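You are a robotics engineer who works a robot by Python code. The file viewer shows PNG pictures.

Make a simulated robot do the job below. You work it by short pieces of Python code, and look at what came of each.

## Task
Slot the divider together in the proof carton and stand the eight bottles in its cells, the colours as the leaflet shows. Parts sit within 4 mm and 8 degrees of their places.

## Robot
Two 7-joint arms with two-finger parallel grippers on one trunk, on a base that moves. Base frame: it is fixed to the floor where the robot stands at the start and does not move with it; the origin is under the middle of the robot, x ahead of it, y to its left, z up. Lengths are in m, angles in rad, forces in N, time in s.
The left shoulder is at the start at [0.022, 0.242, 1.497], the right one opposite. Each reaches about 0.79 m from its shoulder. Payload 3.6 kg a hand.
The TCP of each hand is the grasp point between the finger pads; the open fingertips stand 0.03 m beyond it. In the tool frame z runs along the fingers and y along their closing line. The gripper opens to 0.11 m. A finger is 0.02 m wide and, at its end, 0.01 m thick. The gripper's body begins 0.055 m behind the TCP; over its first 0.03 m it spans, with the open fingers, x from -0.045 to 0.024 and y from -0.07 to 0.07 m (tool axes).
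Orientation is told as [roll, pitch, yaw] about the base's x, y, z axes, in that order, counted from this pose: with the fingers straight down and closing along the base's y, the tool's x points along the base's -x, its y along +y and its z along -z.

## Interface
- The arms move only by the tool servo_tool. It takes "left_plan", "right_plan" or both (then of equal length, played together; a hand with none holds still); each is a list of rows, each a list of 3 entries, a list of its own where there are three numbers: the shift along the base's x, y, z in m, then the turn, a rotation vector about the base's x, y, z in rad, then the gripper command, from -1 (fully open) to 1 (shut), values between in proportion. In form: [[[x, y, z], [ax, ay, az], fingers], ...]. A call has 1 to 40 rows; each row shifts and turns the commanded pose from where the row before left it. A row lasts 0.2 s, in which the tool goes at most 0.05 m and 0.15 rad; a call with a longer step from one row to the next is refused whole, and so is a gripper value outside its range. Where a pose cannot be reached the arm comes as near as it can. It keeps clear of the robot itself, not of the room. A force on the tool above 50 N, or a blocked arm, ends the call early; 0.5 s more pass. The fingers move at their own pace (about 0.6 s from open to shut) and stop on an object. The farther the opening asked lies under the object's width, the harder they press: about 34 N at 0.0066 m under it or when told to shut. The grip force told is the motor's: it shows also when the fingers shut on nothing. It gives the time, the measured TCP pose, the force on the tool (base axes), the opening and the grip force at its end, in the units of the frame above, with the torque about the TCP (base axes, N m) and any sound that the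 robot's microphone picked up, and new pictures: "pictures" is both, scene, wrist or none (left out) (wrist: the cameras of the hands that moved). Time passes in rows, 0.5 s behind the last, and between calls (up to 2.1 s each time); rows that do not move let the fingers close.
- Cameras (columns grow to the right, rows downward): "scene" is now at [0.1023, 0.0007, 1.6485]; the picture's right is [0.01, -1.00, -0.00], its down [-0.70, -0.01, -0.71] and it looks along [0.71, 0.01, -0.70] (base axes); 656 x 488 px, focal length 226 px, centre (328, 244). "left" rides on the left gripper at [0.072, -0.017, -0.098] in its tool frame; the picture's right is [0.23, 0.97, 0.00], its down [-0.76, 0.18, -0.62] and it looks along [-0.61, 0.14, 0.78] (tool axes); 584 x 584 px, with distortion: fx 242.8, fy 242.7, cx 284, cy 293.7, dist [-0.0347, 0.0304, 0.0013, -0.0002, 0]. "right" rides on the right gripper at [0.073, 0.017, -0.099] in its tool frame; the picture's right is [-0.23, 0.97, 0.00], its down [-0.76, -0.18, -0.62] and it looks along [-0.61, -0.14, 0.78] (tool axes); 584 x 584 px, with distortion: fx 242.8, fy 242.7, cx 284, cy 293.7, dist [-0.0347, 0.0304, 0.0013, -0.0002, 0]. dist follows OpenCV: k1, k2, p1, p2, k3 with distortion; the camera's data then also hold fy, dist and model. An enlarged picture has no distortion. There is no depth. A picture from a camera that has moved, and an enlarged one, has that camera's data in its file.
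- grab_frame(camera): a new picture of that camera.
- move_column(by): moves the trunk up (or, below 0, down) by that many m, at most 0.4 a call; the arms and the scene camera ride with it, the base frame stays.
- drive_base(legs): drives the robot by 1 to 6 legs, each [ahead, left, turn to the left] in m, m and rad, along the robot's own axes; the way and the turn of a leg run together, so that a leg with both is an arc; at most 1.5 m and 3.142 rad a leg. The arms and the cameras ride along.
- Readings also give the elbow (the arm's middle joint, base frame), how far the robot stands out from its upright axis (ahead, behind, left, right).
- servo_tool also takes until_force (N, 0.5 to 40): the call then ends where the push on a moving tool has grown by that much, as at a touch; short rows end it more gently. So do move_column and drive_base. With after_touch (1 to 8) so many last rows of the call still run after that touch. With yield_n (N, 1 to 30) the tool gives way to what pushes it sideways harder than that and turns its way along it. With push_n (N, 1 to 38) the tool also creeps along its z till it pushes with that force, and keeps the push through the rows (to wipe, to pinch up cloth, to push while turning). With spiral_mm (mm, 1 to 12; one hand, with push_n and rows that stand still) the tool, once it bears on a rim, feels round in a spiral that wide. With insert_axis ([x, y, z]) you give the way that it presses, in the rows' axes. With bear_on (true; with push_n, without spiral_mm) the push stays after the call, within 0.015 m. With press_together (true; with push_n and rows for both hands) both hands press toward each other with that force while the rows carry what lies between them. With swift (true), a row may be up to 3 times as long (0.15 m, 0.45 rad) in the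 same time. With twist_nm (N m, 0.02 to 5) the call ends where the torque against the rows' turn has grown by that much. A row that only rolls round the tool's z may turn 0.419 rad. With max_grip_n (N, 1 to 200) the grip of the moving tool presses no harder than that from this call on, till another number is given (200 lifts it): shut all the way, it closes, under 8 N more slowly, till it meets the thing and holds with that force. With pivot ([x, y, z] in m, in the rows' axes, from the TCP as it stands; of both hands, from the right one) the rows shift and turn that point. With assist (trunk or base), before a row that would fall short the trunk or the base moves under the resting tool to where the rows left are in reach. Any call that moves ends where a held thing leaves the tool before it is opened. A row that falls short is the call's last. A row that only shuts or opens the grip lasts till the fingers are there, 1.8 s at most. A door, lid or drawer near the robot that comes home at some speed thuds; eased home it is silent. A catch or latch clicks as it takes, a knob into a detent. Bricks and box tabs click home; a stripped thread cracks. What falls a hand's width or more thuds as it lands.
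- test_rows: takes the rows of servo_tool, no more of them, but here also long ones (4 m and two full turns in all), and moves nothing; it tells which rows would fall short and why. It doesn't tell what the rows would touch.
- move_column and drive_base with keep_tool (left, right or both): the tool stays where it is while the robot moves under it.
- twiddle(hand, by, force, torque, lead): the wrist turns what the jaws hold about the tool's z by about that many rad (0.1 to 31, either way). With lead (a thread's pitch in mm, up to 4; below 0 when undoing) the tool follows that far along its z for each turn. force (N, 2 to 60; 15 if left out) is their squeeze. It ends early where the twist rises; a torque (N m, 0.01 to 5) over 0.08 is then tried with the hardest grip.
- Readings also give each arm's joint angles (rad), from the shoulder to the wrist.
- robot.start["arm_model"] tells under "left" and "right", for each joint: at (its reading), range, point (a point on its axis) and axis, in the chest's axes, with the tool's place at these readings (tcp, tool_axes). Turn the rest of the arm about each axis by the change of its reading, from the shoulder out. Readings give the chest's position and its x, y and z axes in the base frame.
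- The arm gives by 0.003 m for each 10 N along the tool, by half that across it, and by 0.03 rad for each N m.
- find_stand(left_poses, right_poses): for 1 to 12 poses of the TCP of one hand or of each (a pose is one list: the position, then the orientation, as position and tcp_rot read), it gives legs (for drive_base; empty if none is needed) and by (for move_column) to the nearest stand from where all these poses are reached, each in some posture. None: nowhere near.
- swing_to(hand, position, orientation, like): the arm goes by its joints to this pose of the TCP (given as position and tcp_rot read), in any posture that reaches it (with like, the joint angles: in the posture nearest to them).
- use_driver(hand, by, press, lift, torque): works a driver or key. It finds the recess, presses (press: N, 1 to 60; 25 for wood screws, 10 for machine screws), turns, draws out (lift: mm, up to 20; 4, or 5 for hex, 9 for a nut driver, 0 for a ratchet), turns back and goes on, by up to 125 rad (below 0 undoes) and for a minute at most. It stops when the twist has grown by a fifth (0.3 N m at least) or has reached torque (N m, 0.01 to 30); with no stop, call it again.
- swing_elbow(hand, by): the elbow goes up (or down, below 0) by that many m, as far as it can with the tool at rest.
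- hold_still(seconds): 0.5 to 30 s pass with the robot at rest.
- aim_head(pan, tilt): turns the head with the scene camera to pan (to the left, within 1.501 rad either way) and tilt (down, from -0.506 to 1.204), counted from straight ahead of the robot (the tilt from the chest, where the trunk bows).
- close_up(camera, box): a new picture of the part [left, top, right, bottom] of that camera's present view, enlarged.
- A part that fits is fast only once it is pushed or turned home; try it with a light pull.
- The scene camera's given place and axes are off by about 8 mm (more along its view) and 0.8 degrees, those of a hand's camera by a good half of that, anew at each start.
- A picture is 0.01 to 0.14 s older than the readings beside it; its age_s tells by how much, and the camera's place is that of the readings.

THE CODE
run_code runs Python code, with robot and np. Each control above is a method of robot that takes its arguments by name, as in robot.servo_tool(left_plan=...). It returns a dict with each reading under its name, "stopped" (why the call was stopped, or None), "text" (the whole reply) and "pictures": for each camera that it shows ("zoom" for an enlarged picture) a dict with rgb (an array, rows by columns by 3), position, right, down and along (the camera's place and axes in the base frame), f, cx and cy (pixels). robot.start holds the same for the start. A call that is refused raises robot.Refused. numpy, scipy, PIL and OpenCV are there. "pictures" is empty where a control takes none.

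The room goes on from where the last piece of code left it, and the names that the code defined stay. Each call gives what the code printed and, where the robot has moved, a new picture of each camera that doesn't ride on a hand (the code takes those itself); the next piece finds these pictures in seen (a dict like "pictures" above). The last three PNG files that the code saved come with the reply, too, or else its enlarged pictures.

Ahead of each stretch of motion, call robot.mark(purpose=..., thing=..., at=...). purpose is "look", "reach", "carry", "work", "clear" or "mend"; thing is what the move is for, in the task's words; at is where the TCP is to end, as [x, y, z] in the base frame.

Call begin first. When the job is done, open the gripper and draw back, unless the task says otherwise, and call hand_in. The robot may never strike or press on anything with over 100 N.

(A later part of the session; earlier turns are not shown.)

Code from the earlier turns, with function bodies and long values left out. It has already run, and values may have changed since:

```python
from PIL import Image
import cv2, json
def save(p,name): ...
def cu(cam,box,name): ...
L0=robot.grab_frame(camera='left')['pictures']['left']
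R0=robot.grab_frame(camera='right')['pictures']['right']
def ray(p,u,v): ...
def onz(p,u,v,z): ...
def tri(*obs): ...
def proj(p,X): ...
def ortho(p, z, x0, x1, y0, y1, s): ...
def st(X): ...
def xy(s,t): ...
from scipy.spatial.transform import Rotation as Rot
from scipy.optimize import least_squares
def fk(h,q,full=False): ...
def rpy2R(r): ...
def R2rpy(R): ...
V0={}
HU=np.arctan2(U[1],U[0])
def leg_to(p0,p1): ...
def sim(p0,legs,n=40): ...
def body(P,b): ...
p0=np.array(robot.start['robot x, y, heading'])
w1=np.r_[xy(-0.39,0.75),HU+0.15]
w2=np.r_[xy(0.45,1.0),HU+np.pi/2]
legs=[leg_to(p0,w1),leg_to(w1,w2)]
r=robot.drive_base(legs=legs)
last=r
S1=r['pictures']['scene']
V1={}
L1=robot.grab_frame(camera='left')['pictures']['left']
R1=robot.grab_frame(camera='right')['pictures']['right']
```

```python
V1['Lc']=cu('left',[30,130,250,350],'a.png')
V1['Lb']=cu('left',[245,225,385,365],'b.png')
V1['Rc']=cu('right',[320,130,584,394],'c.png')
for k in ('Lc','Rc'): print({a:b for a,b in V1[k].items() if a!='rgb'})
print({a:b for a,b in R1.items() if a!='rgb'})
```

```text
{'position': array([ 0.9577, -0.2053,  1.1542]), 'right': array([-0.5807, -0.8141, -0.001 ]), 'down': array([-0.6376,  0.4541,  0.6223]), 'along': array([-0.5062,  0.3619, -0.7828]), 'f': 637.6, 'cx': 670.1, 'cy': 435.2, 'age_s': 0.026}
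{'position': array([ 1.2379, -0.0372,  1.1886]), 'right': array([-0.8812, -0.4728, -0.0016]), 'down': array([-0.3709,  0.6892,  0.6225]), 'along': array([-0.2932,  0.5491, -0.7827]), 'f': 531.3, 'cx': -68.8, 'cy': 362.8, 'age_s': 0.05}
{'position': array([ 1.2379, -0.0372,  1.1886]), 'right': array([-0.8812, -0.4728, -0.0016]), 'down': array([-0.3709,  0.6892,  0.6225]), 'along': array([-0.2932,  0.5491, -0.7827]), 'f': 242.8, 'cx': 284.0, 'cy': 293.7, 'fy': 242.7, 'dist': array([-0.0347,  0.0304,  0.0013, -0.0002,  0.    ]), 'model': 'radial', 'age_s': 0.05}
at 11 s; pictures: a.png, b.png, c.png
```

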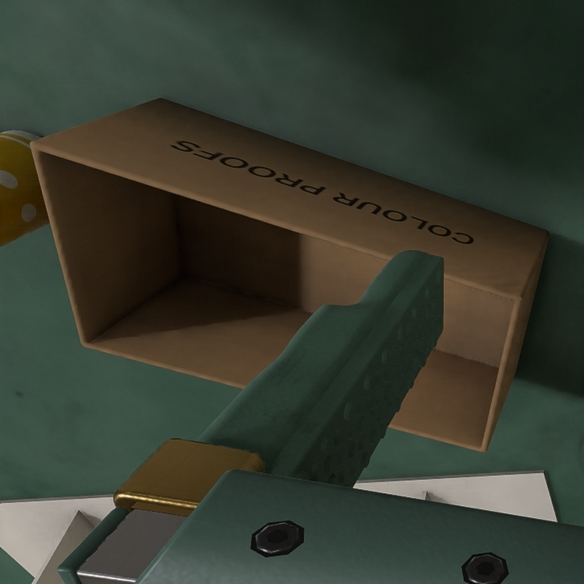

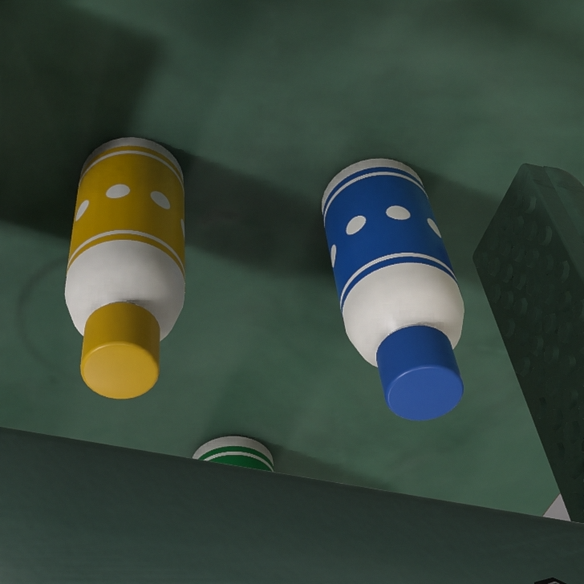

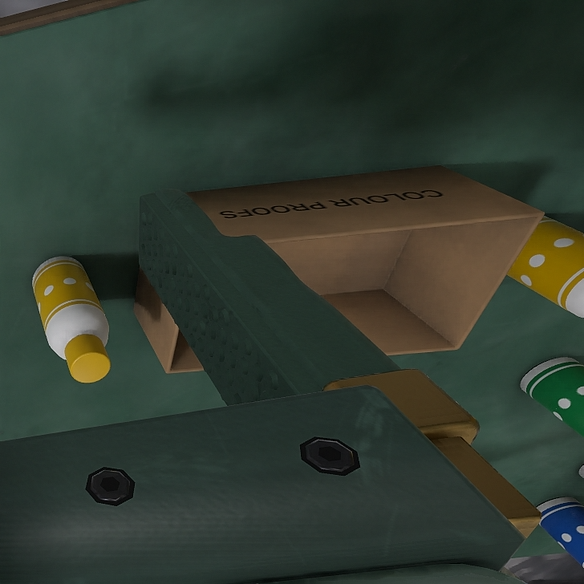

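```python
save(V0['b1'],'a.png');save(V0['b2'],'b.png')
```

```text
at 11 s; pictures: a.png, b.png
```

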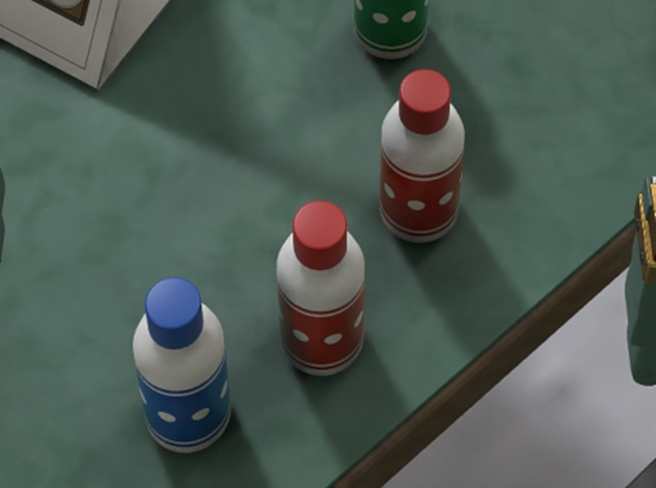

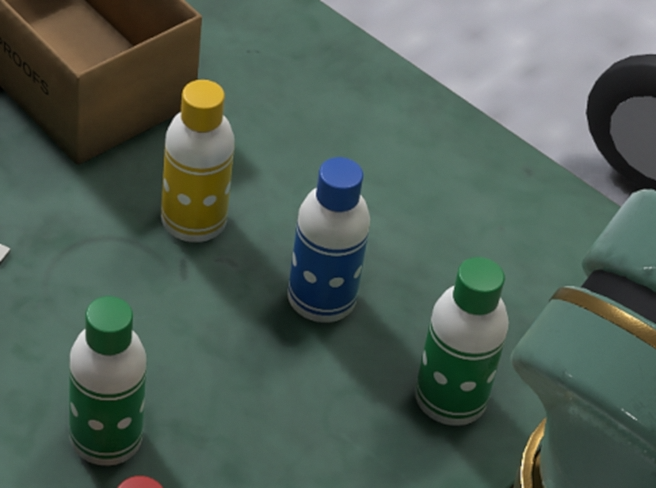

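```python
OBS=[]  # (cam, stand, pic, name, u, v, sigma)
def add(cam,stand,p,sig=1.0,**pts):
    q={k:v for k,v in p.items() if k!='rgb'}
    for n,(u,v) in pts.items(): OBS.append((cam,stand,q,n,u,v,sig))
add('scene',0,V0['carton'],1.5,tlf=(354,320),tln=(477,260),trn=(308,110),trf=(192,158),blf=(356,406),Y2=(187,57),Y1=(480,337),B2=(617,417))
add('scene',1,V1['carton'],1.5,tlf=(98,124),trf=(459,157),trn=(445,330),tln=(55,289),bln=(73,365),brn=(439,403),Y2=(581,201))
add('left',1,V1['Lc'],1.2,trn=(31,144),tln=(521,297),tlf=(486,451),trf=(81,346),brn=(161,98),bln=(549,231))
add('right',1,V1['Rc'],1.2,tln=(544,213),tlf=(459,349),trf=(165,373),bln=(441,166),Y2=(90,367))
add('scene',0,V0['b1'],1.5,B1=(173,302),R1=(320,224),R2=(425,90))
add('scene',0,V0['b2'],1.5,Y1=(203,95),B2=(341,173),G2=(481,275),G1=(109,315))
add('scene',1,V1['bot'],1.5,B1=(277,126),R1=(208,226))
add('left',1,V1['Lb'],1.5,Y1=(119,370),B2=(424,393))
add('left',0,L0,1,B1=(144,202),R1=(82,224),R2=(52,271))
add('right',0,R0,1,B1=(528,217))
add('scene',0,V0['leaf'],1.5,p_leafr=(521,164),p_leafl=(163,26),p_foot=(553,336))
add('scene',1,V1['leaf'],1.5,p_leafr=(54,173),p_leafl=(626,53),p_foot=(113,455))
add('left',1,V1['Lc'],1.5,p_foot=(543,472))
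add('scene',0,V0['rack'],2,p_board=(179,250),p_board2=(283,372))
add('scene',1,V1['rack'],2,p_board2=(76,194))
BN=['B1','R1','R2','G1','G2','B2','Y1','Y2']; CAMS=['scene','left','right']
def corr(p,c):
    M=np.stack([p['right'],p['down'],p['along']],1); u,_,vt=np.linalg.svd(M); M=u@vt
    M2=M@Rot.from_rotvec(c[3:]).as_matrix(); q=dict(p)
    q['position']=np.array(p['position'])+M@c[:3]; q['right'],q['down'],q['along']=M2.T; return q
def cpt(C,a,b,z): # carton frame a along (+s), b across (+t)
    ea=np.array([np.cos(C[2]),np.sin(C[2])]); eb=np.array([ea[1],-ea[0]]); return np.r_[C[:2]+a*ea+b*eb,z]
PAR={'carton':np.r_[xy(.413,.477),HU-0.1,0.178,0.088,0.07],'zt':np.array([.85]),'hb':np.array([.1])}
for c in CAMS: PAR[c]=np.zeros(6)
for n,s_ in zip(BN,[(.074,.1),(.06,.167),(.078,.243),(.167,.3),(.064,.45),(.162,.457),(.253,.445),(.558,.484)]): PAR[n]=xy(*s_)
MODELS={}
def point(P,n):
    if n in MODELS: return MODELS[n](P)
    if n in BN: return np.r_[P[n],P['zt']+P['hb']]
    if n.startswith('p_'): return P[n]
    C=P['carton']; return cpt(C,(-1 if n[1]=='l' else 1)*C[3]/2,(1 if n[2]=='n' else -1)*C[4]/2,P['zt'][0]+(C[5] if n[0]=='t' else 0))
EXTRA=[]
def shift(X,d):
    c=np.array([1.0,0.0]); r=X[:2]-c; return np.r_[X[:2]+d[:2]+d[2]*np.array([-r[1],r[0]]),X[2]]
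def BA(ref,sst=0.001,verbose=True):
    for o in OBS:
        if o[3].startswith('p_') and o[3] not in PAR: PAR[o[3]]=onz(o[2],o[4],o[5],0.9)
        if 'st%d'%o[1] not in PAR: PAR['st%d'%o[1]]=np.zeros(3)
    keys=list(PAR); idx=np.cumsum([0]+[len(PAR[k]) for k in keys]); x0=np.concatenate([PAR[k] for k in keys])
    def un(x): return {k:x[idx[i]:idx[i+1]] for i,k in enumerate(keys)}
    def res(x):
        P=un(x); r=[]; cache={}
        for cam,s,p,n,u,v,sig in OBS:
            if id(p) not in cache: cache[id(p)]=corr(p,P[cam])
            r.append((proj(cache[id(p)],shift(point(P,n),P['st%d'%s]))[0]-[u,v])/sig)
        for c,k in zip(CAMS,(1,.6,.6)): r.append(P[c]/(k*np.array([.005,.005,.008,.009,.009,.009])))
        for k in keys:
            if k.startswith('st'): r.append(P[k]/(1e-5 if k=='st%d'%ref else sst))
            if k.startswith('p_'): r.append((P[k]-PAR[k])/1.0)
        for f in EXTRA: r.append(np.atleast_1d(f(P)))
        return np.concatenate(r)
    s=least_squares(res,x0,x_scale=0.01,loss='soft_l1',f_scale=2); PAR.update(un(s.x))
    sd=un(np.sqrt(np.diag(np.linalg.pinv(s.jac.T@s.jac))))
    r=s.fun[:2*len(OBS)].reshape(-1,2); print('rms',np.sqrt((r**2).mean()))
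    for o,e in zip(OBS,r):
        if np.abs(e).max()>2.2: print('  out',o[0],o[1],o[3],e*o[6])
    if verbose:
        for k in keys: print(k,PAR[k],'+-',sd[k],st(PAR[k]) if (k in BN or k[:2]=='p_' or k in('carton','rack')) else '')
BA(1)
```

```text
rms 0.5937613751223215
  out right 0 B1 [-2.9703  0.4303]
carton [ 0.949  -0.0002  0.6059  0.1776  0.089   0.0732] +- [0.0013 0.0011 0.0038 0.0011 0.0006 0.0008] [0.3885 0.4802]
zt [0.8466] +- [0.0033] 
hb [0.102] +- [0.001] 
scene [ 0.0009  0.0057 -0.0055 -0.005   0.014   0.0109] +- [0.0026 0.0029 0.0056 0.0024 0.0028 0.0027] 
left [ 0.     -0.0004 -0.0109 -0.0044 -0.0038 -0.003 ] +- [0.0017 0.0022 0.0033 0.0036 0.0036 0.0033] 
right [ 0.0021  0.001   0.0072 -0.0021  0.0027 -0.0031] +- [0.0022 0.0022 0.0036 0.0041 0.0045 0.0034] 
B1 [0.4511 0.0686] +- [0.0018 0.0013] [0.0606 0.0992]
R1 [0.4858 0.0089] +- [0.0017 0.0013] [0.0471 0.167 ]
R2 [ 0.551  -0.0372] +- [0.0016 0.0014] [0.0656 0.2447]
G1 [ 0.6539 -0.0263] +- [0.0014 0.0013] [0.1499 0.3046]
G2 [ 0.6778 -0.2106] +- [0.0017 0.002 ] [0.046  0.4586]
B2 [ 0.7469 -0.149 ] +- [0.0013 0.0016] [0.1385 0.4581]
Y1 [ 0.8065 -0.0807] +- [0.0011 0.0013] [0.2283 0.4463]
Y2 [1.0633 0.0911] +- [0.0018 0.0013] [0.5346 0.4874]
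st0 [ 0.     -0.0001 -0.0003] +- [0.001  0.001  0.0009] 
st1 [-0.  0.  0.] +- [0. 0. 0.] 
p_leafr [0.7464 0.0468 1.1098] +- [0.0013 0.0011 0.0033] [0.2676 0.311 ]
p_leafl [0.9604 0.4073 1.1098] +- [0.002  0.0023 0.0034] [0.6665 0.1821]
p_foot [0.7819 0.0259 0.8477] +- [0.0012 0.0012 0.0036] [0.2805 0.3501]
p_board [1.0259 0.586  0.8907] +- [0.6971 0.4388 0.567 ] [0.8339 0.0914]
p_board2 [0.9679 0.5238 0.8546] +- [0.0022 0.0027 0.0037] [0.7492 0.0997]
at 11 s; pictures: none, as the robot has not moved
```

```python
def cc(p,cam): return corr(p,PAR[cam])
a,b=cc(V0['rack'],'scene'),cc(V1['rack'],'scene')
for n,p_,q_ in [('s1 hi',(193,165),(342,121)),('s1 lo',(249,231),(178,120)),('s2 hi',(282,128),(370,196))]:
    X,e=tri((a,*p_),(b,*q_));print(n,X,st(X),e)
zz=X[2]
for n,u,v in [('s1',173,120),('s1',348,121),('s2',194,195),('s2',377,196),('s3',220,275),('s3',409,276),('L end',547,362),('slot',449,362),('slot',346,361)]: print(n,st(onz(b,u,v,zz)))
s1=cc(S1,'scene')
for n,u,v,z in [('edge',240,358,.847),('edge',330,358.5,.847),('edge',518,358.5,.847),('far',451,231,.847),('brown',550,413,.847),('leg',261,402,0),('leg',425.5,402,0),('leg',452,436,0),('base',325,421,0.2),('base',235,447,0.2)]: print(n,st(onz(s1,u,v,z)))
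print(st(onz(cc(L1,'left'),511,170,.847)))
print(st(last['robot x, y, heading']))
save(cu('right',[215,0,415,100],'a.png'),'a.png')
save(cu('scene',[200,380,460,488],'b.png'),'b.png')
```

```text
s1 hi [1.0618 0.5803 0.9208] [0.857  0.1194] [0.0003, 0.0003]
s1 lo [1.0036 0.5308 0.9213] [0.7807 0.1181] [0.0003, 0.0003]
s2 hi [1.0939 0.5419 0.9213] [0.8557 0.1695] [0.0001, 0.0001]
s1 [0.7781 0.1184]
s1 [0.8599 0.1195]
s2 [0.7761 0.1685]
s2 [0.8588 0.1696]
s3 [0.7757 0.2185]
s3 [0.8582 0.2196]
L end [0.9014 0.2699]
slot [0.86   0.2696]
slot [0.8167 0.2688]
edge [0.1449 0.6443]
edge [0.4441 0.6481]
edge [1.0703 0.6528]
far [1.0963 0.0171]
brown [1.0739 0.7998]
leg [0.0341 0.6161]
leg [1.0318 0.624 ]
leg [1.1304 0.7827]
base [0.4233 0.7347]
base [-0.0056  0.8296]
[-0.0122  0.644 ]
[0.4336 1.003 ]
at 11 s; pictures: a.png, b.png
```

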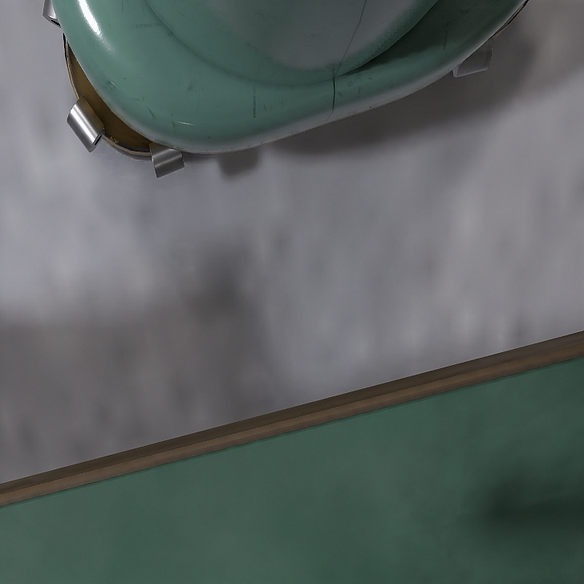

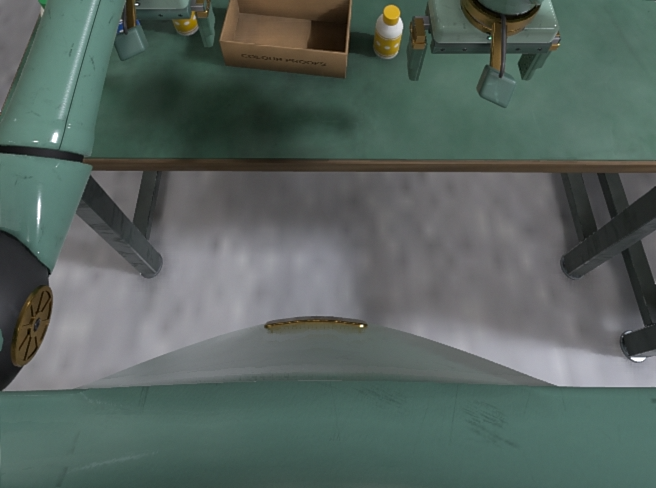

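```python
p0=np.array(last['robot x, y, heading'])
w=np.r_[xy(0.60,0.868),HU+np.pi/2+np.radians(50)]
legs=[leg_to(p0,w)]; print(legs)
for P in sim(p0,legs)[::8]: print(st(P),'rh',st(body(P,[.377,-.165])),'lh',st(body(P,[.434,.19])))
robot.mark(purpose='reach',thing='long divider strip',at=[*map(float,xy(0.817,0.269)),0.93])
r=robot.drive_base(legs=legs); print(r['text']); last=r
print(st(r['robot x, y, heading']))
S2=r['pictures']['scene']
L2=robot.grab_frame(camera='left')['pictures']['left']; R2=robot.grab_frame(camera='right')['pictures']['right']
save(L2,'a.png');save(R2,'b.png')
```

```text
[[0.05391060797787621, -0.21461098465760473, 0.8741668290709979]]
[0.4336 1.003 ] rh [0.5991 0.6262] lh [0.2442 0.5687]
[0.4754 0.9886] rh [0.5729 0.5888] lh [0.2134 0.5939]
[0.514  0.9671] rh [0.5405 0.5565] lh [0.1873 0.624 ]
[0.5483 0.9393] rh [0.503  0.5303] lh [0.167  0.6582]
[0.5773 0.9059] rh [0.4615 0.511 ] lh [0.1528 0.6954]
[0.6   0.868] rh [0.4172 0.4992] lh [0.1454 0.7345]
t: 13.8
left_position: [0.9344, -0.3554, 1.0567]
left_tcp_rot: [0.0, 0.0, -3.11]
left_force: [-0.4, -0.9, -1.0]
left_ft_torque: [-0.01, 0.04, 0.01]
left_width: 0.1099
left_finger_force: 0.0
left_joint angles: [0.328, -0.079, -0.072, 1.468, 0.757, -2.253, 0.892]
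left_elbow: [1.2206, -0.3723, 1.213]
right_position: [0.9808, 0.0002, 1.0897]
right_tcp_rot: [0.001, 0.0, -3.111]
right_force: [0.0, 0.5, 0.8]
right_ft_torque: [0.01, -0.02, 0.01]
right_width: 0.1098
right_finger_force: 0.0
right_joint angles: [1.117, 0.658, -1.686, 1.782, -2.47, 1.517, -2.37]
right_elbow: [1.0954, 0.2497, 1.377]
trunk travel left (down, up): [-0.61, 0.153]
robot x, y, heading: [1.3679, -0.1522, -3.115]
stands out: [0.494, 0.316, 0.3, 0.475]
chest position: [1.3606, -0.1525, 1.4968]
chest axes: [[-0.9995, -0.0312, -0.0063], [0.0312, -0.9995, -0.0006], [-0.0063, -0.0008, 1.0]]
head pan, tilt: [0.009, 0.782]
[0.6021 0.8713]
at 14 s; pictures: scene, a.png, b.png
```

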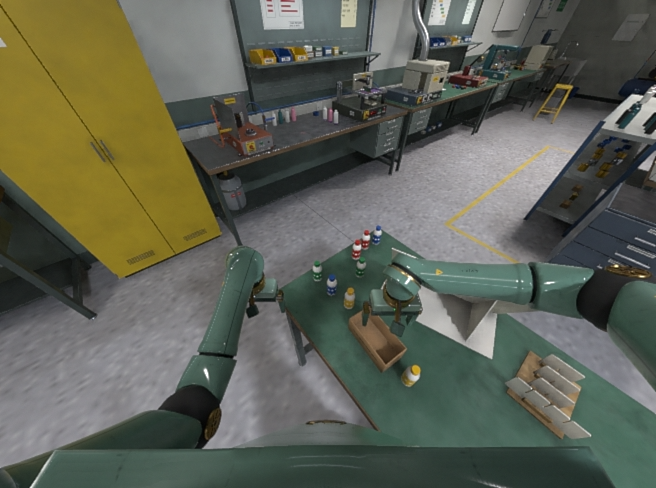

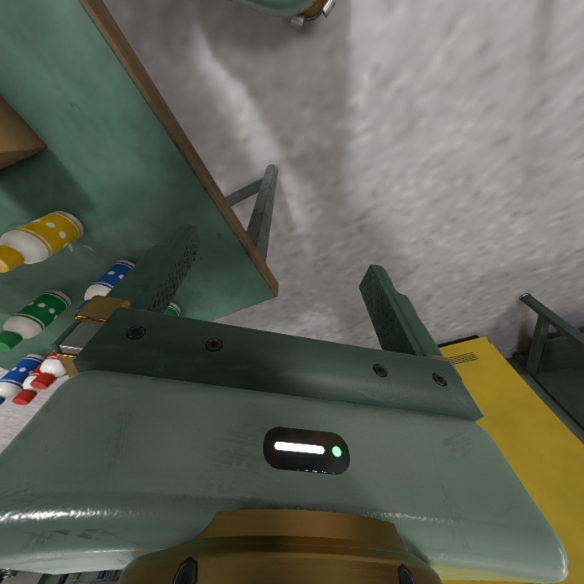

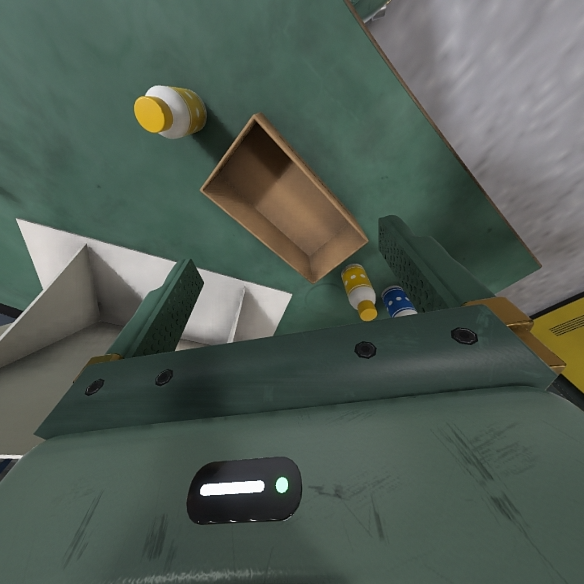

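```python
V2={}
V2['Rc']=cu('right',[185,100,385,300],'a.png')
V2['rack']=cu('scene',[495,343,605,445],'b.png')
V2['carton']=cu('scene',[325,280,435,395],'c.png')
```

```text
at 14 s; pictures: a.png, b.png, c.png
```

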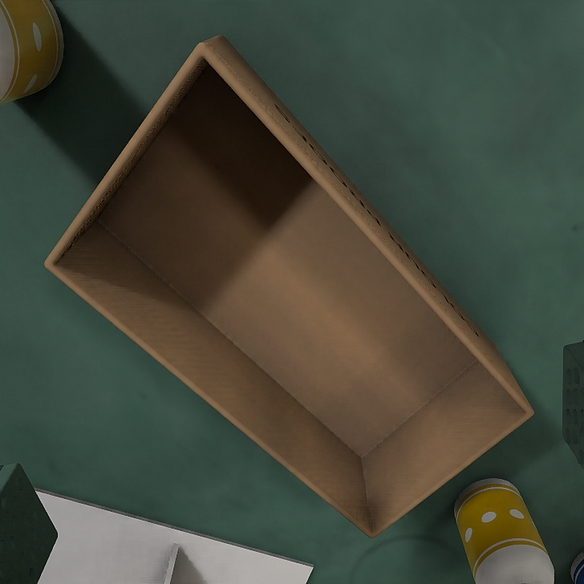

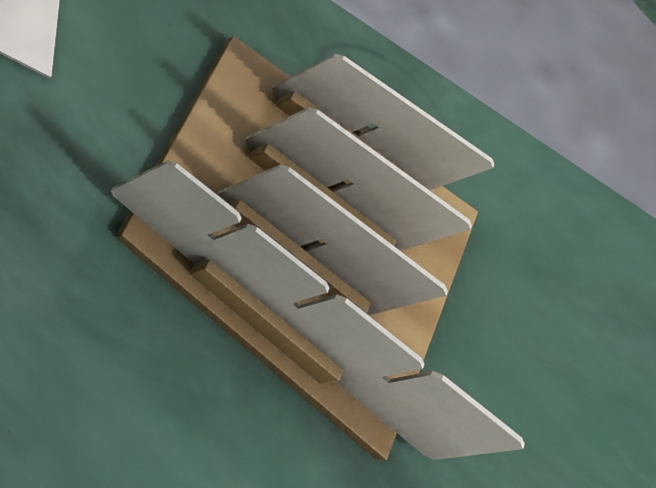

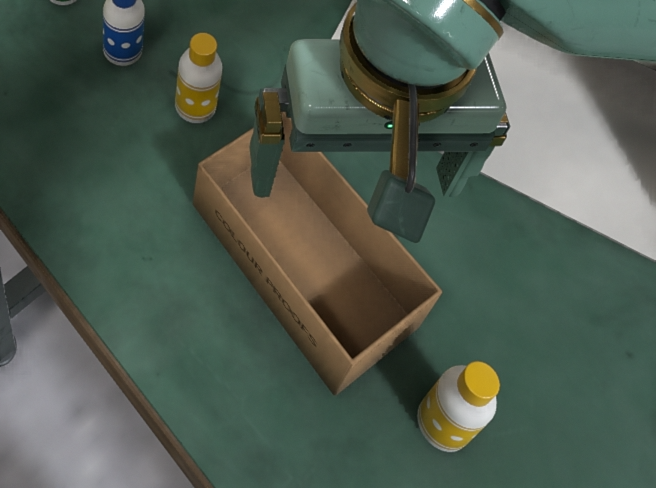

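```python
V2['bot']=cu('scene',[295,220,405,312],'a.png')
V2['Rw']=cu('right',[120,50,420,350],'b.png')
V2['rack2']=cu('scene',[502,370,598,442],'c.png')
```

```text
at 14 s; pictures: a.png, b.png, c.png
```

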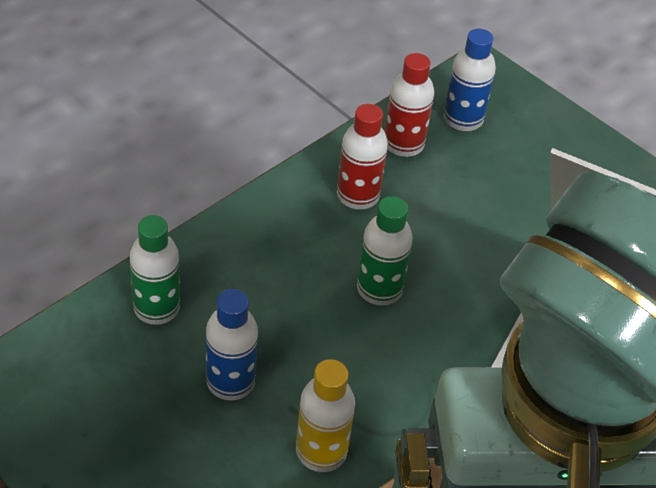

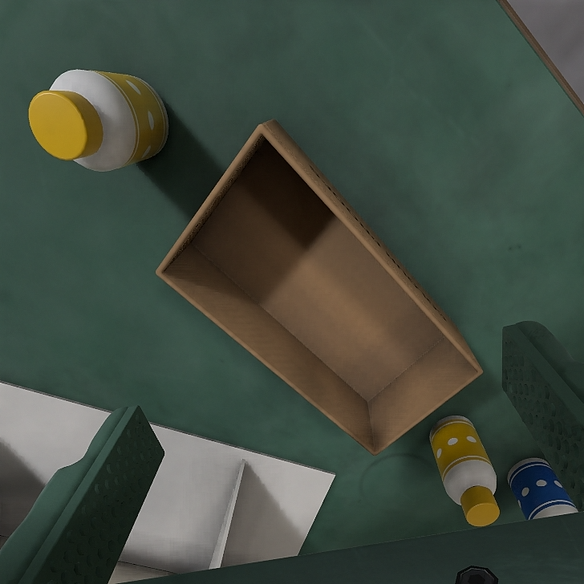

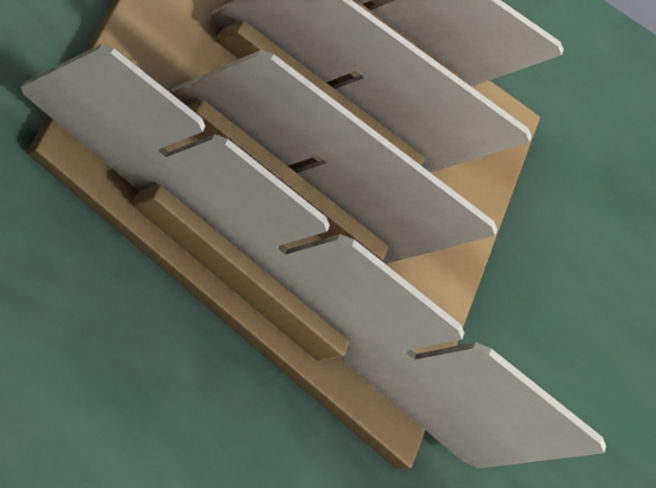

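```python
PAR['rack']=np.r_[xy(0.817,0.269),HU-0.012,0.05,0.921,0.038,0.082]
for i,nm in enumerate(['sL','s3','s2','s1']):
    for e,sg in (('lo',-1),('hi',1)):
        MODELS[nm+e]=(lambda i,sg:lambda P:cpt(P['rack'],sg*(P['rack'][6] if i==0 else P['rack'][5]),-i*P['rack'][3],P['rack'][4]))(i,sg)
PAR['wall']=np.array([0.003,0.003])
for a_,sa in (('l',-1),('r',1)):
    for b_,sb in (('n',1),('f',-1)):
        MODELS['it'+a_+b_]=(lambda sa,sb:lambda P:cpt(P['carton'],sa*(P['carton'][3]/2-P['wall'][0]),sb*(P['carton'][4]/2-P['wall'][0]),P['zt'][0]+P['carton'][5]))(sa,sb)
        MODELS['ib'+a_+b_]=(lambda sa,sb:lambda P:cpt(P['carton'],sa*(P['carton'][3]/2-P['wall'][0]),sb*(P['carton'][4]/2-P['wall'][0]),P['zt'][0]+P['wall'][1]))(sa,sb)
add('scene',2,V2['rack'],1.2,s1lo=(343,57),s1hi=(492,161),s2lo=(316,110),s2hi=(470,223),s3lo=(288,167),s3hi=(446,290),sLlo=(176,164),sLhi=(523,441),p_board2=(233,37),p_board=(478,211),p_foot2=(51,76))
add('scene',1,V1['rack'],2,s1lo=(178,120),s1hi=(342,121),s2lo=(201,195),s2hi=(370,196),s3lo=(227,275),s3hi=(402,276),sLhi=(540,362))
add('scene',1,V1['leaf'],1.5,p_foot2=(594,326))
add('scene',0,V0['rack'],2,s1hi=(194,165),s1lo=(249,230),s2hi=(283,128))
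add('right',2,V2['Rc'],1.2,trn=(201,41),trf=(44,263),tlf=(373,539),tln=(535,413),itrn=(203,56),itrf=(53,263),itlf=(371,533),itln=(526,412),iblf=(362,459),ibln=(478,362),p_foot=(313,568))
add('right',2,V2['Rw'],1.2,Y2=(57.5,125),Y1=(483,514))
add('scene',2,V2['carton'],1.2,tln=(198,163),trn=(353,364),trf=(442,291),brn=(337,394),bln=(194,202),Y2=(482,380),Y1=(203,44))
add('scene',2,V2['bot'],1.2,B1=(480,37),R1=(417,62),R2=(369,113),G1=(393,208),G2=(153,226),B2=(233,302),Y1=(331,373),p_leafr=(552,151))
BA(2)
```

```text
rms 1.0691553056028105
  out right 0 B1 [-3.5551  0.391 ]
  out right 2 ibln [ 10.4382 -10.3314]
carton [0.9493 0.     0.6065 0.1779 0.0892 0.0729] +- [0.0008 0.0007 0.0026 0.0006 0.0004 0.0006] [0.3889 0.4803]
zt [0.8469] +- [0.0031] 
hb [0.1015] +- [0.0007] 
scene [ 0.0024  0.0048 -0.0065 -0.0056  0.0125  0.0098] +- [0.0014 0.0023 0.003  0.0011 0.0017 0.0017] 
left [ 0.0002 -0.0011 -0.0108 -0.0047 -0.0047 -0.0061] +- [0.0013 0.002  0.0026 0.0035 0.0035 0.0024] 
right [ 0.0009  0.0011  0.0064 -0.0004  0.0023 -0.0006] +- [0.0011 0.002  0.0025 0.0033 0.0023 0.0022] 
B1 [0.4511 0.068 ] +- [0.0011 0.0011] [0.0602 0.0997]
R1 [0.486  0.0082] +- [0.001 0.001] [0.0468 0.1676]
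R2 [ 0.5514 -0.038 ] +- [0.001  0.0009] [0.0653 0.2456]
G1 [ 0.6548 -0.0268] +- [0.001  0.0008] [0.1503 0.3056]
G2 [ 0.6787 -0.2113] +- [0.0009 0.0008] [0.0462 0.4597]
B2 [ 0.7478 -0.1494] +- [0.0007 0.0006] [0.1389 0.459 ]
Y1 [ 0.807  -0.0812] +- [0.0007 0.0006] [0.2284 0.447 ]
Y2 [1.0638 0.0918] +- [0.0011 0.001 ] [0.5355 0.4872]
st0 [ 0.     -0.     -0.0005] +- [0.001  0.001  0.0008] 
st1 [-0.0001  0.0003  0.0009] +- [0.0009 0.0009 0.0007] 
p_leafr [0.7469 0.0468 1.1098] +- [0.0011 0.0009 0.0031] [0.268  0.3113]
p_leafl [0.9605 0.4081 1.1097] +- [0.0017 0.002  0.0032] [0.6671 0.1816]
p_foot [0.7824 0.0251 0.8483] +- [0.0011 0.0009 0.0033] [0.2803 0.351 ]
p_board [1.0723 0.6173 0.8529] +- [0.002  0.0024 0.0033] [0.8894 0.0986]
p_board2 [0.968  0.525  0.8538] +- [0.0017 0.002  0.0033] [0.7501 0.0989]
rack [1.1308 0.4429 0.712  0.05   0.9204 0.0385 0.0823] +- [0.0017 0.0019 0.0034 0.0003 0.0031 0.0002 0.0004] [0.8179 0.2681]
wall [0.0026 0.0059] +- [0.0002 0.0017] 
st2 [ 0. -0. -0.] +- [0. 0. 0.] 
p_foot2 [0.9964 0.3856 0.8507] +- [0.004  0.008  0.0113] [0.6792 0.2222]
at 14 s; pictures: none, as the robot has not moved
```

```python
OBS[:]=[o for o in OBS if o[3]!='ibln']
def tool(r,h): return np.array(r[h+'_position']),rpy2R(r[h+'_tcp_rot'])
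def draw(p,cam,segs,name=None,gain=1.0,pts=None,col=(255,0,0),im=None,scale=1):
    q=cc(p,cam) if cam else p
    if im is None:
        im=np.clip(p['rgb'].astype(float)*gain,0,255).astype(np.uint8).copy()
        if scale!=1: im=cv2.resize(im,None,fx=scale,fy=scale,interpolation=cv2.INTER_CUBIC)
    f=lambda X:tuple(np.round(((proj(q,X)[0]+0.5)*scale-0.5)*16).astype(int).tolist())
    for a,b in segs: cv2.line(im,f(a),f(b),col,1,cv2.LINE_AA,4)
    for X in (pts or []): cv2.circle(im,f(X),40,col,1,cv2.LINE_AA,4)
    if name: Image.fromarray(im).save(name)
    return im
FP={}
for h,n in (('right','a.png'),('left','b.png')):
    z=robot.close_up(camera=h,box=[140,130,440,430])['pictures']['zoom']; FP[h]=(z,last)
    P,T=tool(last,h); segs=[]
    for sy in (-1,1):
        c=[P+T@np.array([x,sy*0.0549,zz]) for x,zz in ((.01,-.03),(.01,.03),(-.01,.03),(-.01,-.03))]
        segs+=[(c[i],c[i+1]) for i in range(3)]
    im=draw(z,h,segs,gain=2,scale=2); draw(z,None,segs,n,im=im,col=(0,255,255),scale=2)
```

```text
at 14 s; pictures: a.png, b.png
```

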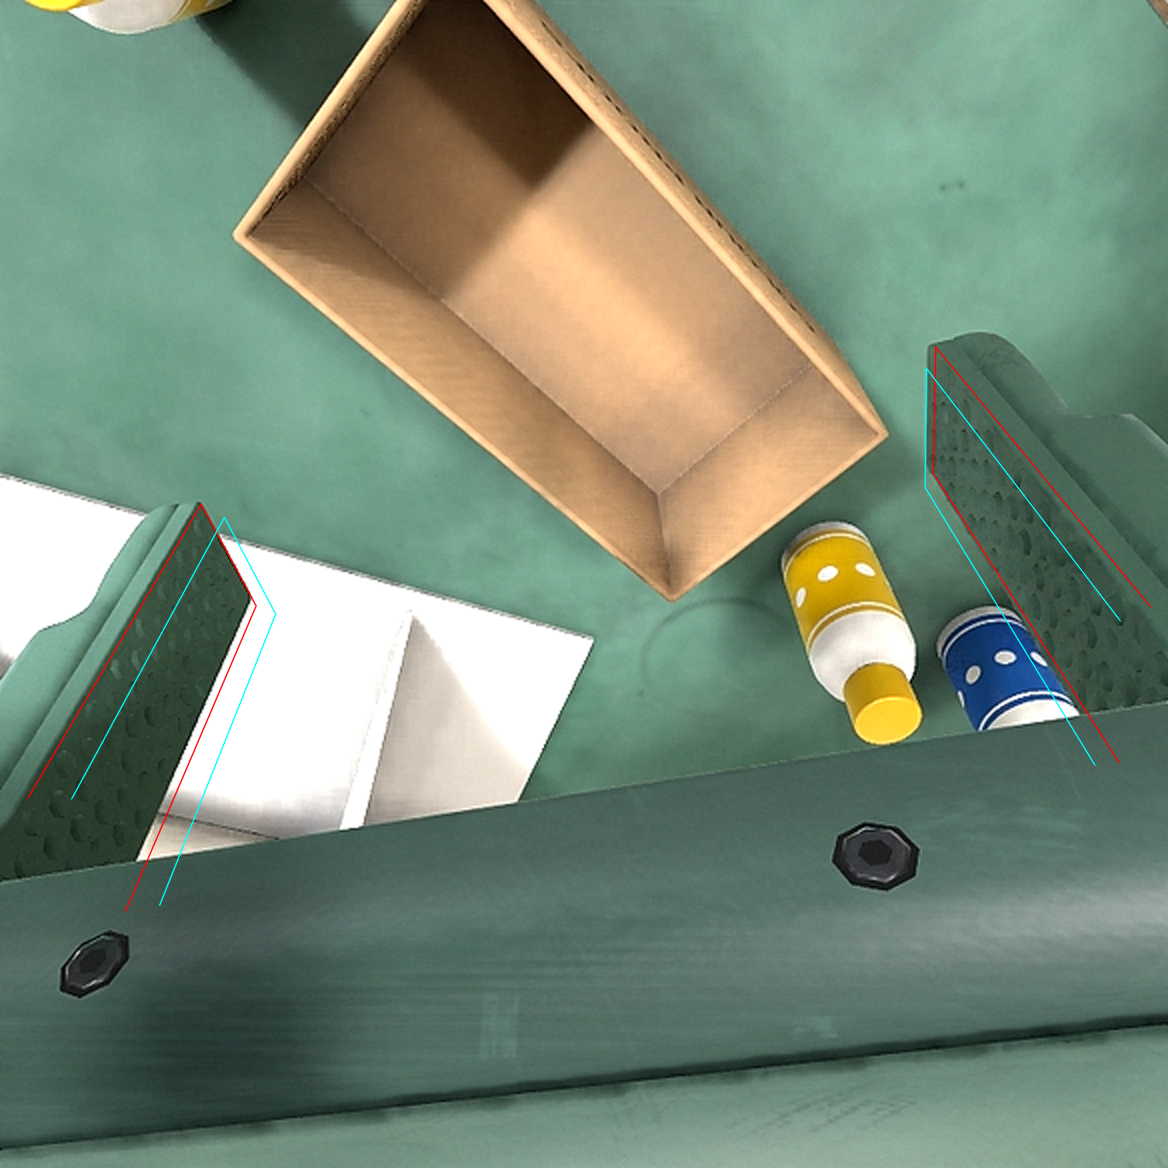

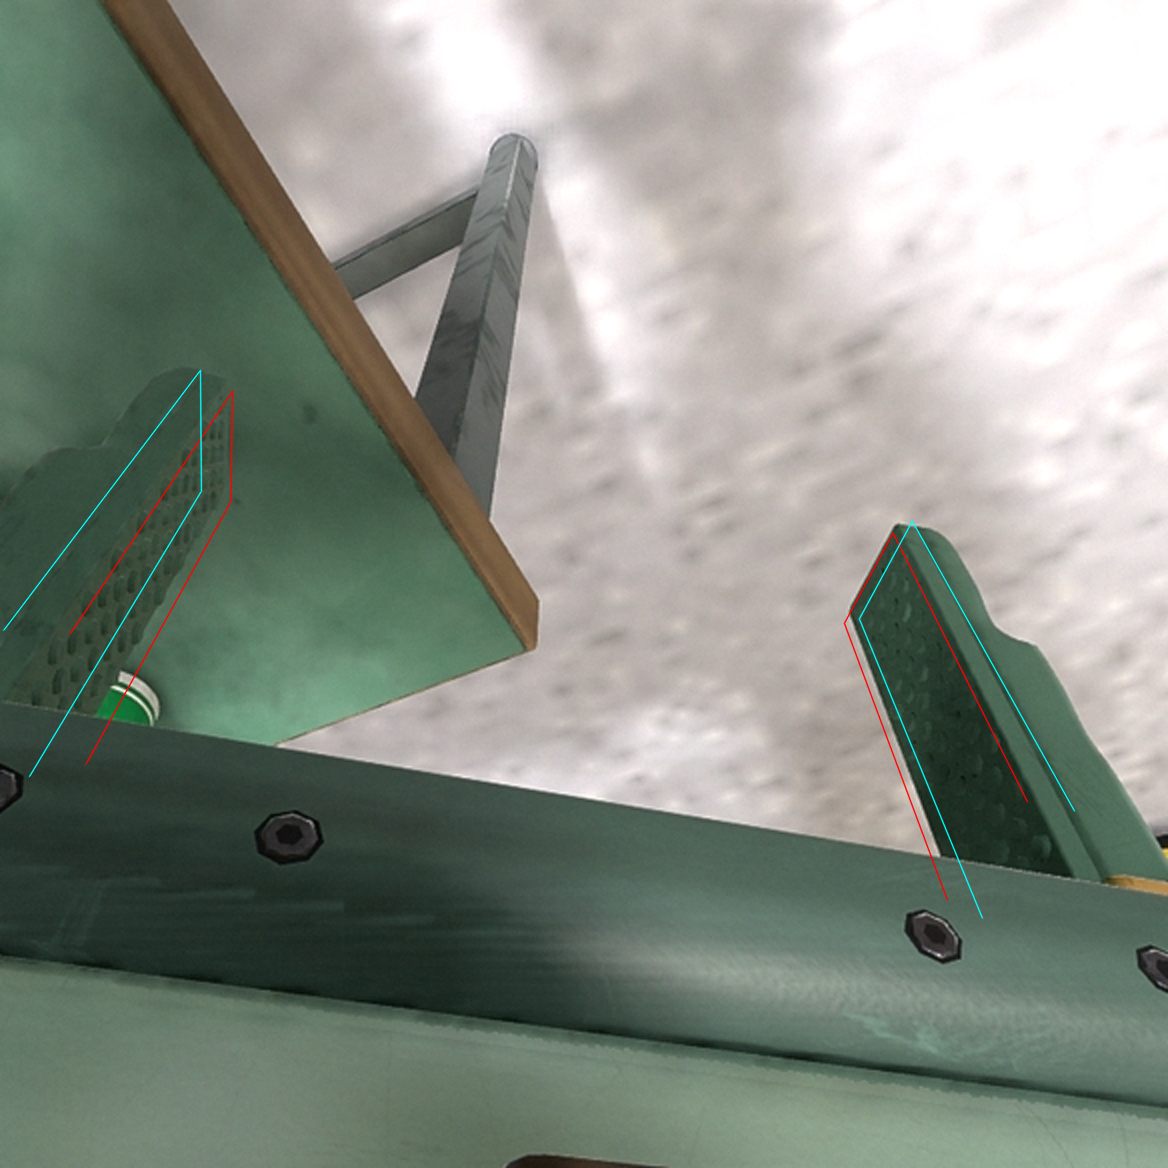

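```python
PAR['fw']=np.array([0.01])
def addtips(h,z,r,pts,stand,tag):
    P_,T_=tool(r,h); w=r[h+'_width']/2
    for k,((sy,sx),uv) in enumerate(zip([(-1,1),(-1,-1),(1,1),(1,-1)],pts)):
        MODELS[tag+str(k)]=(lambda sy,sx:lambda P:shift(P_+T_@np.array([sx*P['fw'][0],sy*w,0.03]),-P['st%d'%stand]))(sy,sx)
        add(h,stand,z,1.2,**{tag+str(k):((uv[0]+.5)/2-.5,(uv[1]+.5)/2-.5)})
addtips('right',*FP['right'],[(201,503),(252,602),(929,346),(927,467)],2,'fr')
addtips('left',*FP['left'],[(230,384),(227,497),(896,525),(848,613)],2,'fl')
BA(2,verbose=False); print({k:PAR[k] for k in ('carton','zt','hb','rack','left','right','fw')})
robot.mark(purpose='reach',thing='long divider strip',at=[*map(float,xy(0.817,0.269)),0.93])
r=robot.move_column(by=-0.22,keep_tool='both'); print(r['text']); last=r
```

```text
rms 0.6302777866456206
  out right 0 B1 [-3.5477  0.4176]
{'carton': array([ 0.9491, -0.0004,  0.6051,  0.1777,  0.0892,  0.0728]), 'zt': array([0.8476]), 'hb': array([0.1014]), 'rack': array([1.1313, 0.4417, 0.7102, 0.0499, 0.921 , 0.0385, 0.0823]), 'left': array([ 0.0005,  0.0001, -0.01  , -0.0044, -0.0076, -0.0041]), 'right': array([ 0.0018,  0.0015,  0.0059, -0.0011,  0.    ,  0.0005]), 'fw': array([0.0097])}
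t: 14.8
left_position: [0.9349, -0.3563, 1.0567]
left_tcp_rot: [-0.002, 0.0, -3.11]
left_force: [0.5, 0.2, 0.1]
left_ft_torque: [-0.02, 0.01, 0.0]
left_width: 0.1099
left_finger_force: 0.1
left_joint angles: [0.344, -0.148, 0.0, 1.566, 0.791, -2.438, 0.941]
left_elbow: [1.2179, -0.3552, 1.1805]
left hand out of reach, approached as far as the arm can: row 1
right_position: [0.9816, 0.0003, 1.0905]
right_tcp_rot: [0.001, 0.002, -3.112]
right_force: [0.1, -0.4, -0.6]
right_ft_torque: [0.02, -0.03, -0.01]
right_width: 0.1098
right_finger_force: 0.1
right_joint angles: [1.185, 0.688, -1.676, 1.864, -2.445, 1.585, -2.368]
right_elbow: [1.0893, 0.2556, 1.3582]
trunk travel left (down, up): [-0.577, 0.186]
robot x, y, heading: [1.368, -0.1524, -3.117]
stands out: [0.494, 0.316, 0.302, 0.482]
chest position: [1.3582, -0.1526, 1.4635]
chest axes: [[-0.9995, -0.0304, -0.0105], [0.0304, -0.9995, 0.0], [-0.0105, -0.0003, 0.9999]]
head pan, tilt: [0.009, 0.782]
at 15 s; pictures: scene
```

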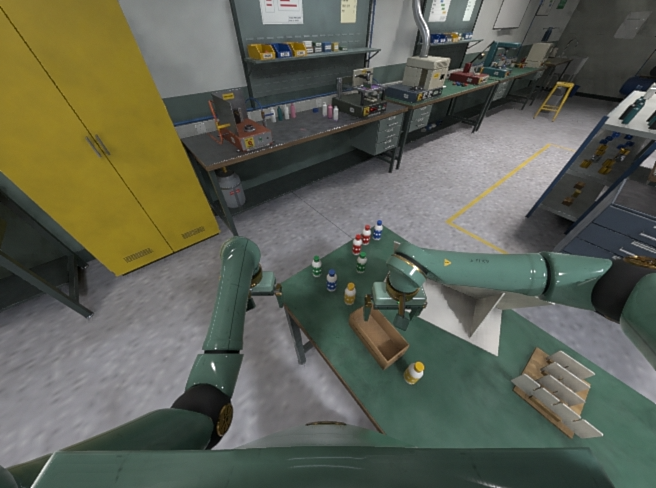

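```python
def brief(r,hs=('right',)):
    print('t',r['t'],'stopped',r['stopped'],'chest z',r['chest position'][2])
    for h in hs: print(h,r[h+'_position'],st(r[h+'_position']),r[h+'_tcp_rot'],'F',r[h+'_force'],'T',r[h+'_ft_torque'],'w',r[h+'_width'],r[h+'_finger_force'],'\n   q',r[h+'_joint angles'],'elbow',r[h+'_elbow'])
    std=('t:','left_','right_','trunk travel','robot x','stands out','chest ','head pan')
    for l in r['text'].split('\n'):
        if not l.startswith(std) or 'mean' in l: print('  !!',l)
r=robot.swing_elbow(hand='left',by=0.17); brief(r,('left',)); last=r; print(r['stands out'])
```

```text
t 17.1 stopped None chest z 1.464
left [0.9349, -0.3562, 1.0564] [0.1425 0.7379] [0.002, 0.0, -3.11] F [-1.3, 0.7, -0.3] T [-0.02, 0.0, 0.02] w 0.1099 0.1 
   q [1.166, 0.63, -1.681, 1.56, 1.639, -1.454, 1.429] elbow [1.1088, -0.5611, 1.3559]
[0.489, 0.316, 0.471, 0.482]
at 17 s; pictures: scene
```

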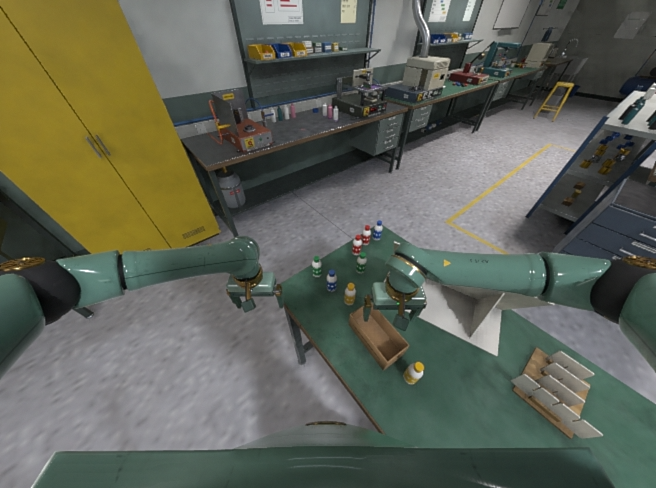

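```python
r=robot.move_column(by=-0.19,keep_tool='both'); brief(r,('left','right')); last=r; print(r['stands out'],r['chest position'],r['chest axes'],r['robot x, y, heading'])
if r['chest position'][2]<1.3:
    r=robot.aim_head(pan=-0.72,tilt=0.75); last=r
```

```text
t 20.6 stopped None chest z 1.2722
left [0.9352, -0.3544, 1.0566] [0.1439 0.7367] [0.0, -0.001, -3.111] F [0.4, 0.4, -0.3] T [0.04, 0.03, 0.0] w 0.1099 0.0 
   q [1.651, 0.782, -1.646, 1.932, 2.11, -1.812, 1.719] elbow [1.0876, -0.5966, 1.2718]
right [0.9813, 0.0, 1.0908] [0.4129 0.5014] [0.001, 0.002, -3.112] F [-0.1, -0.6, 0.0] T [0.0, 0.0, 0.01] w 0.1098 0.1 
   q [1.627, 0.778, -1.51, 2.152, -2.211, 1.977, -2.419] elbow [1.0591, 0.2804, 1.2696]
[0.49, 0.316, 0.505, 0.503] [1.334, -0.1536, 1.2722] [[-0.9962, -0.0304, -0.0816], [0.0305, -0.9995, 0.0], [-0.0815, -0.0025, 0.9967]] [1.368, -0.1524, -3.117]
at 22 s; pictures: scene
```

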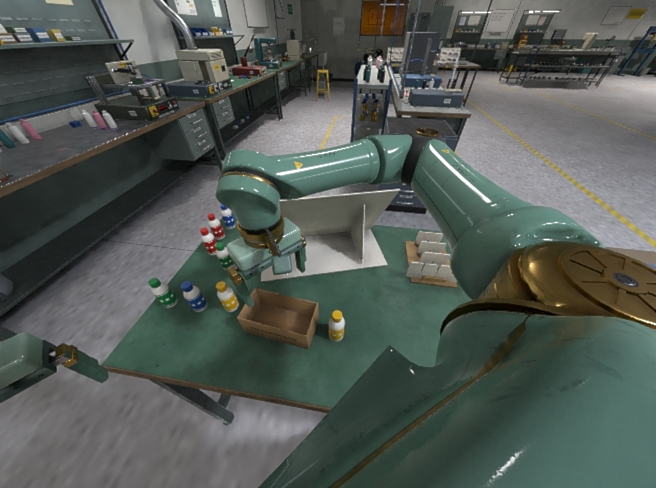

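```python
from scipy.interpolate import PchipInterpolator, CubicSpline
from scipy.spatial.transform import Slerp
def g(w): return float(np.clip(1-2*w/0.11,-1,1))
def P3(s,t,z): return np.r_[xy(s,t),z]
def Ryaw(y): return rpy2R([0,0,y])
def rounded(pts,rad):
    pts=[np.array(p,float) for p in pts]; out=[pts[0]]
    for i in range(1,len(pts)-1):
        a,b,c=pts[i-1],pts[i],pts[i+1]; la,lc=np.linalg.norm(a-b),np.linalg.norm(c-b)
        rr=rad[i-1] if np.ndim(rad) else rad
        ra=min(rr,la*(0.5 if i>1 else 1)); rc=min(rr,lc*(0.5 if i<len(pts)-2 else 1))
        p,q=b+(a-b)/la*ra,b+(c-b)/lc*rc
        out+=[(1-u)**2*p+2*u*(1-u)*b+u*u*q for u in np.linspace(0,1,20)]
    out.append(pts[-1]); out=np.array(out)
    s=np.r_[0,np.cumsum(np.linalg.norm(np.diff(out,axis=0),axis=1))]
    ss=np.linspace(0,s[-1],600); return np.stack([np.interp(ss,s,out[:,k]) for k in range(3)],1),ss
def plan(P0,T0,wps,T1,grip,dyaw=None,rad=0.06,rot=(0,0),vmax=0.042,wmax=0.135,acc=0.016,grip0=None,gfrom=0.0):
    """rot: path length kept free of turning at start / end; dyaw: hint for the yaw winding"""
    X,ss=rounded([P0]+list(wps),rad); L=ss[-1]
    D=T1@T0.T
    if dyaw is None: dyaw=0.0
    rest=Rot.from_matrix(Rot.from_rotvec([0,0,-dyaw]).as_matrix()@D).as_rotvec()
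    u=np.clip((ss-rot[0])/max(L-rot[0]-rot[1],1e-9),0,1); u=0.6*u+0.4*u*u*(3-2*u)
    Rf=lambda u:Rot.from_rotvec([0,0,dyaw*u])*Rot.from_rotvec(rest*u)
    ang=sum((Rf(b)*Rf(a).inv()).magnitude() for a,b in zip(np.linspace(0,.9,10),np.linspace(.1,1,10)))
    dc=np.maximum(np.diff(ss)/vmax,np.diff(u)*ang/wmax)+1e-9; c=np.r_[0,np.cumsum(dc)]; cm=(c[1:]+c[:-1])/2
    a=acc/vmax; sp=np.minimum(1,np.sqrt(2*a*np.minimum(cm,c[-1]-cm)))
    tt=np.r_[0,np.cumsum(dc/sp)]; n=max(1,int(np.ceil(tt[-1]))); tk=np.linspace(0,tt[-1],n+1)
    Xk=np.stack([np.interp(tk,tt,X[:,k]) for k in range(3)],1); uk=np.interp(tk,tt,u); sk=np.interp(tk,tt,ss)
    rows=[]
    for i in range(n):
        gg=grip if (grip0 is None or sk[i]>=gfrom) else grip0
        rows.append([(Xk[i+1]-Xk[i]).tolist(),(Rf(uk[i+1])*Rf(uk[i]).inv()).as_rotvec().tolist(),float(gg)])
    return rows
def go(h,rows,**k):
    global last
    r=robot.servo_tool(**{h+'_plan':rows},**k); last=r; brief(r,(h,)); return r
def mark(p,t,X): robot.mark(purpose=p,thing=t,at=[round(float(x),4) for x in X])
K=PAR['rack']; P0,T0=tool(last,'right')
pre=cpt(K,0,0,0.975)
rows=plan(P0,T0,[P3(.55,.40,1.07),P3(.68,.345,1.04),P3(.80,.29,1.01),pre],Ryaw(K[2]),g(0.034),dyaw=-2.46,rot=(0,0.02))
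print(len(rows)); print(robot.test_rows(right_plan=rows)['text'])
rows2=rows+[[(cpt(K,.021,-.15,0.975)-pre).tolist(),[0,0,0],0],[[0,0,-.05],[0,0,0],0]]
print(robot.test_rows(right_plan=rows2)['text'])
save(robot.grab_frame(camera='left')['pictures']['left'],'a.png')
V3={}
V3['carton']=cu('scene',[228,275,352,360],'b.png')
V3['rack']=cu('scene',[392,225,472,292],'c.png')
V3['bot']=robot.close_up(camera='scene',box=[135,198,265,318])['pictures']['zoom']
```

```text
22
every row is in reach
every row is in reach
at 22 s; pictures: scene, a.png, b.png, c.png
```

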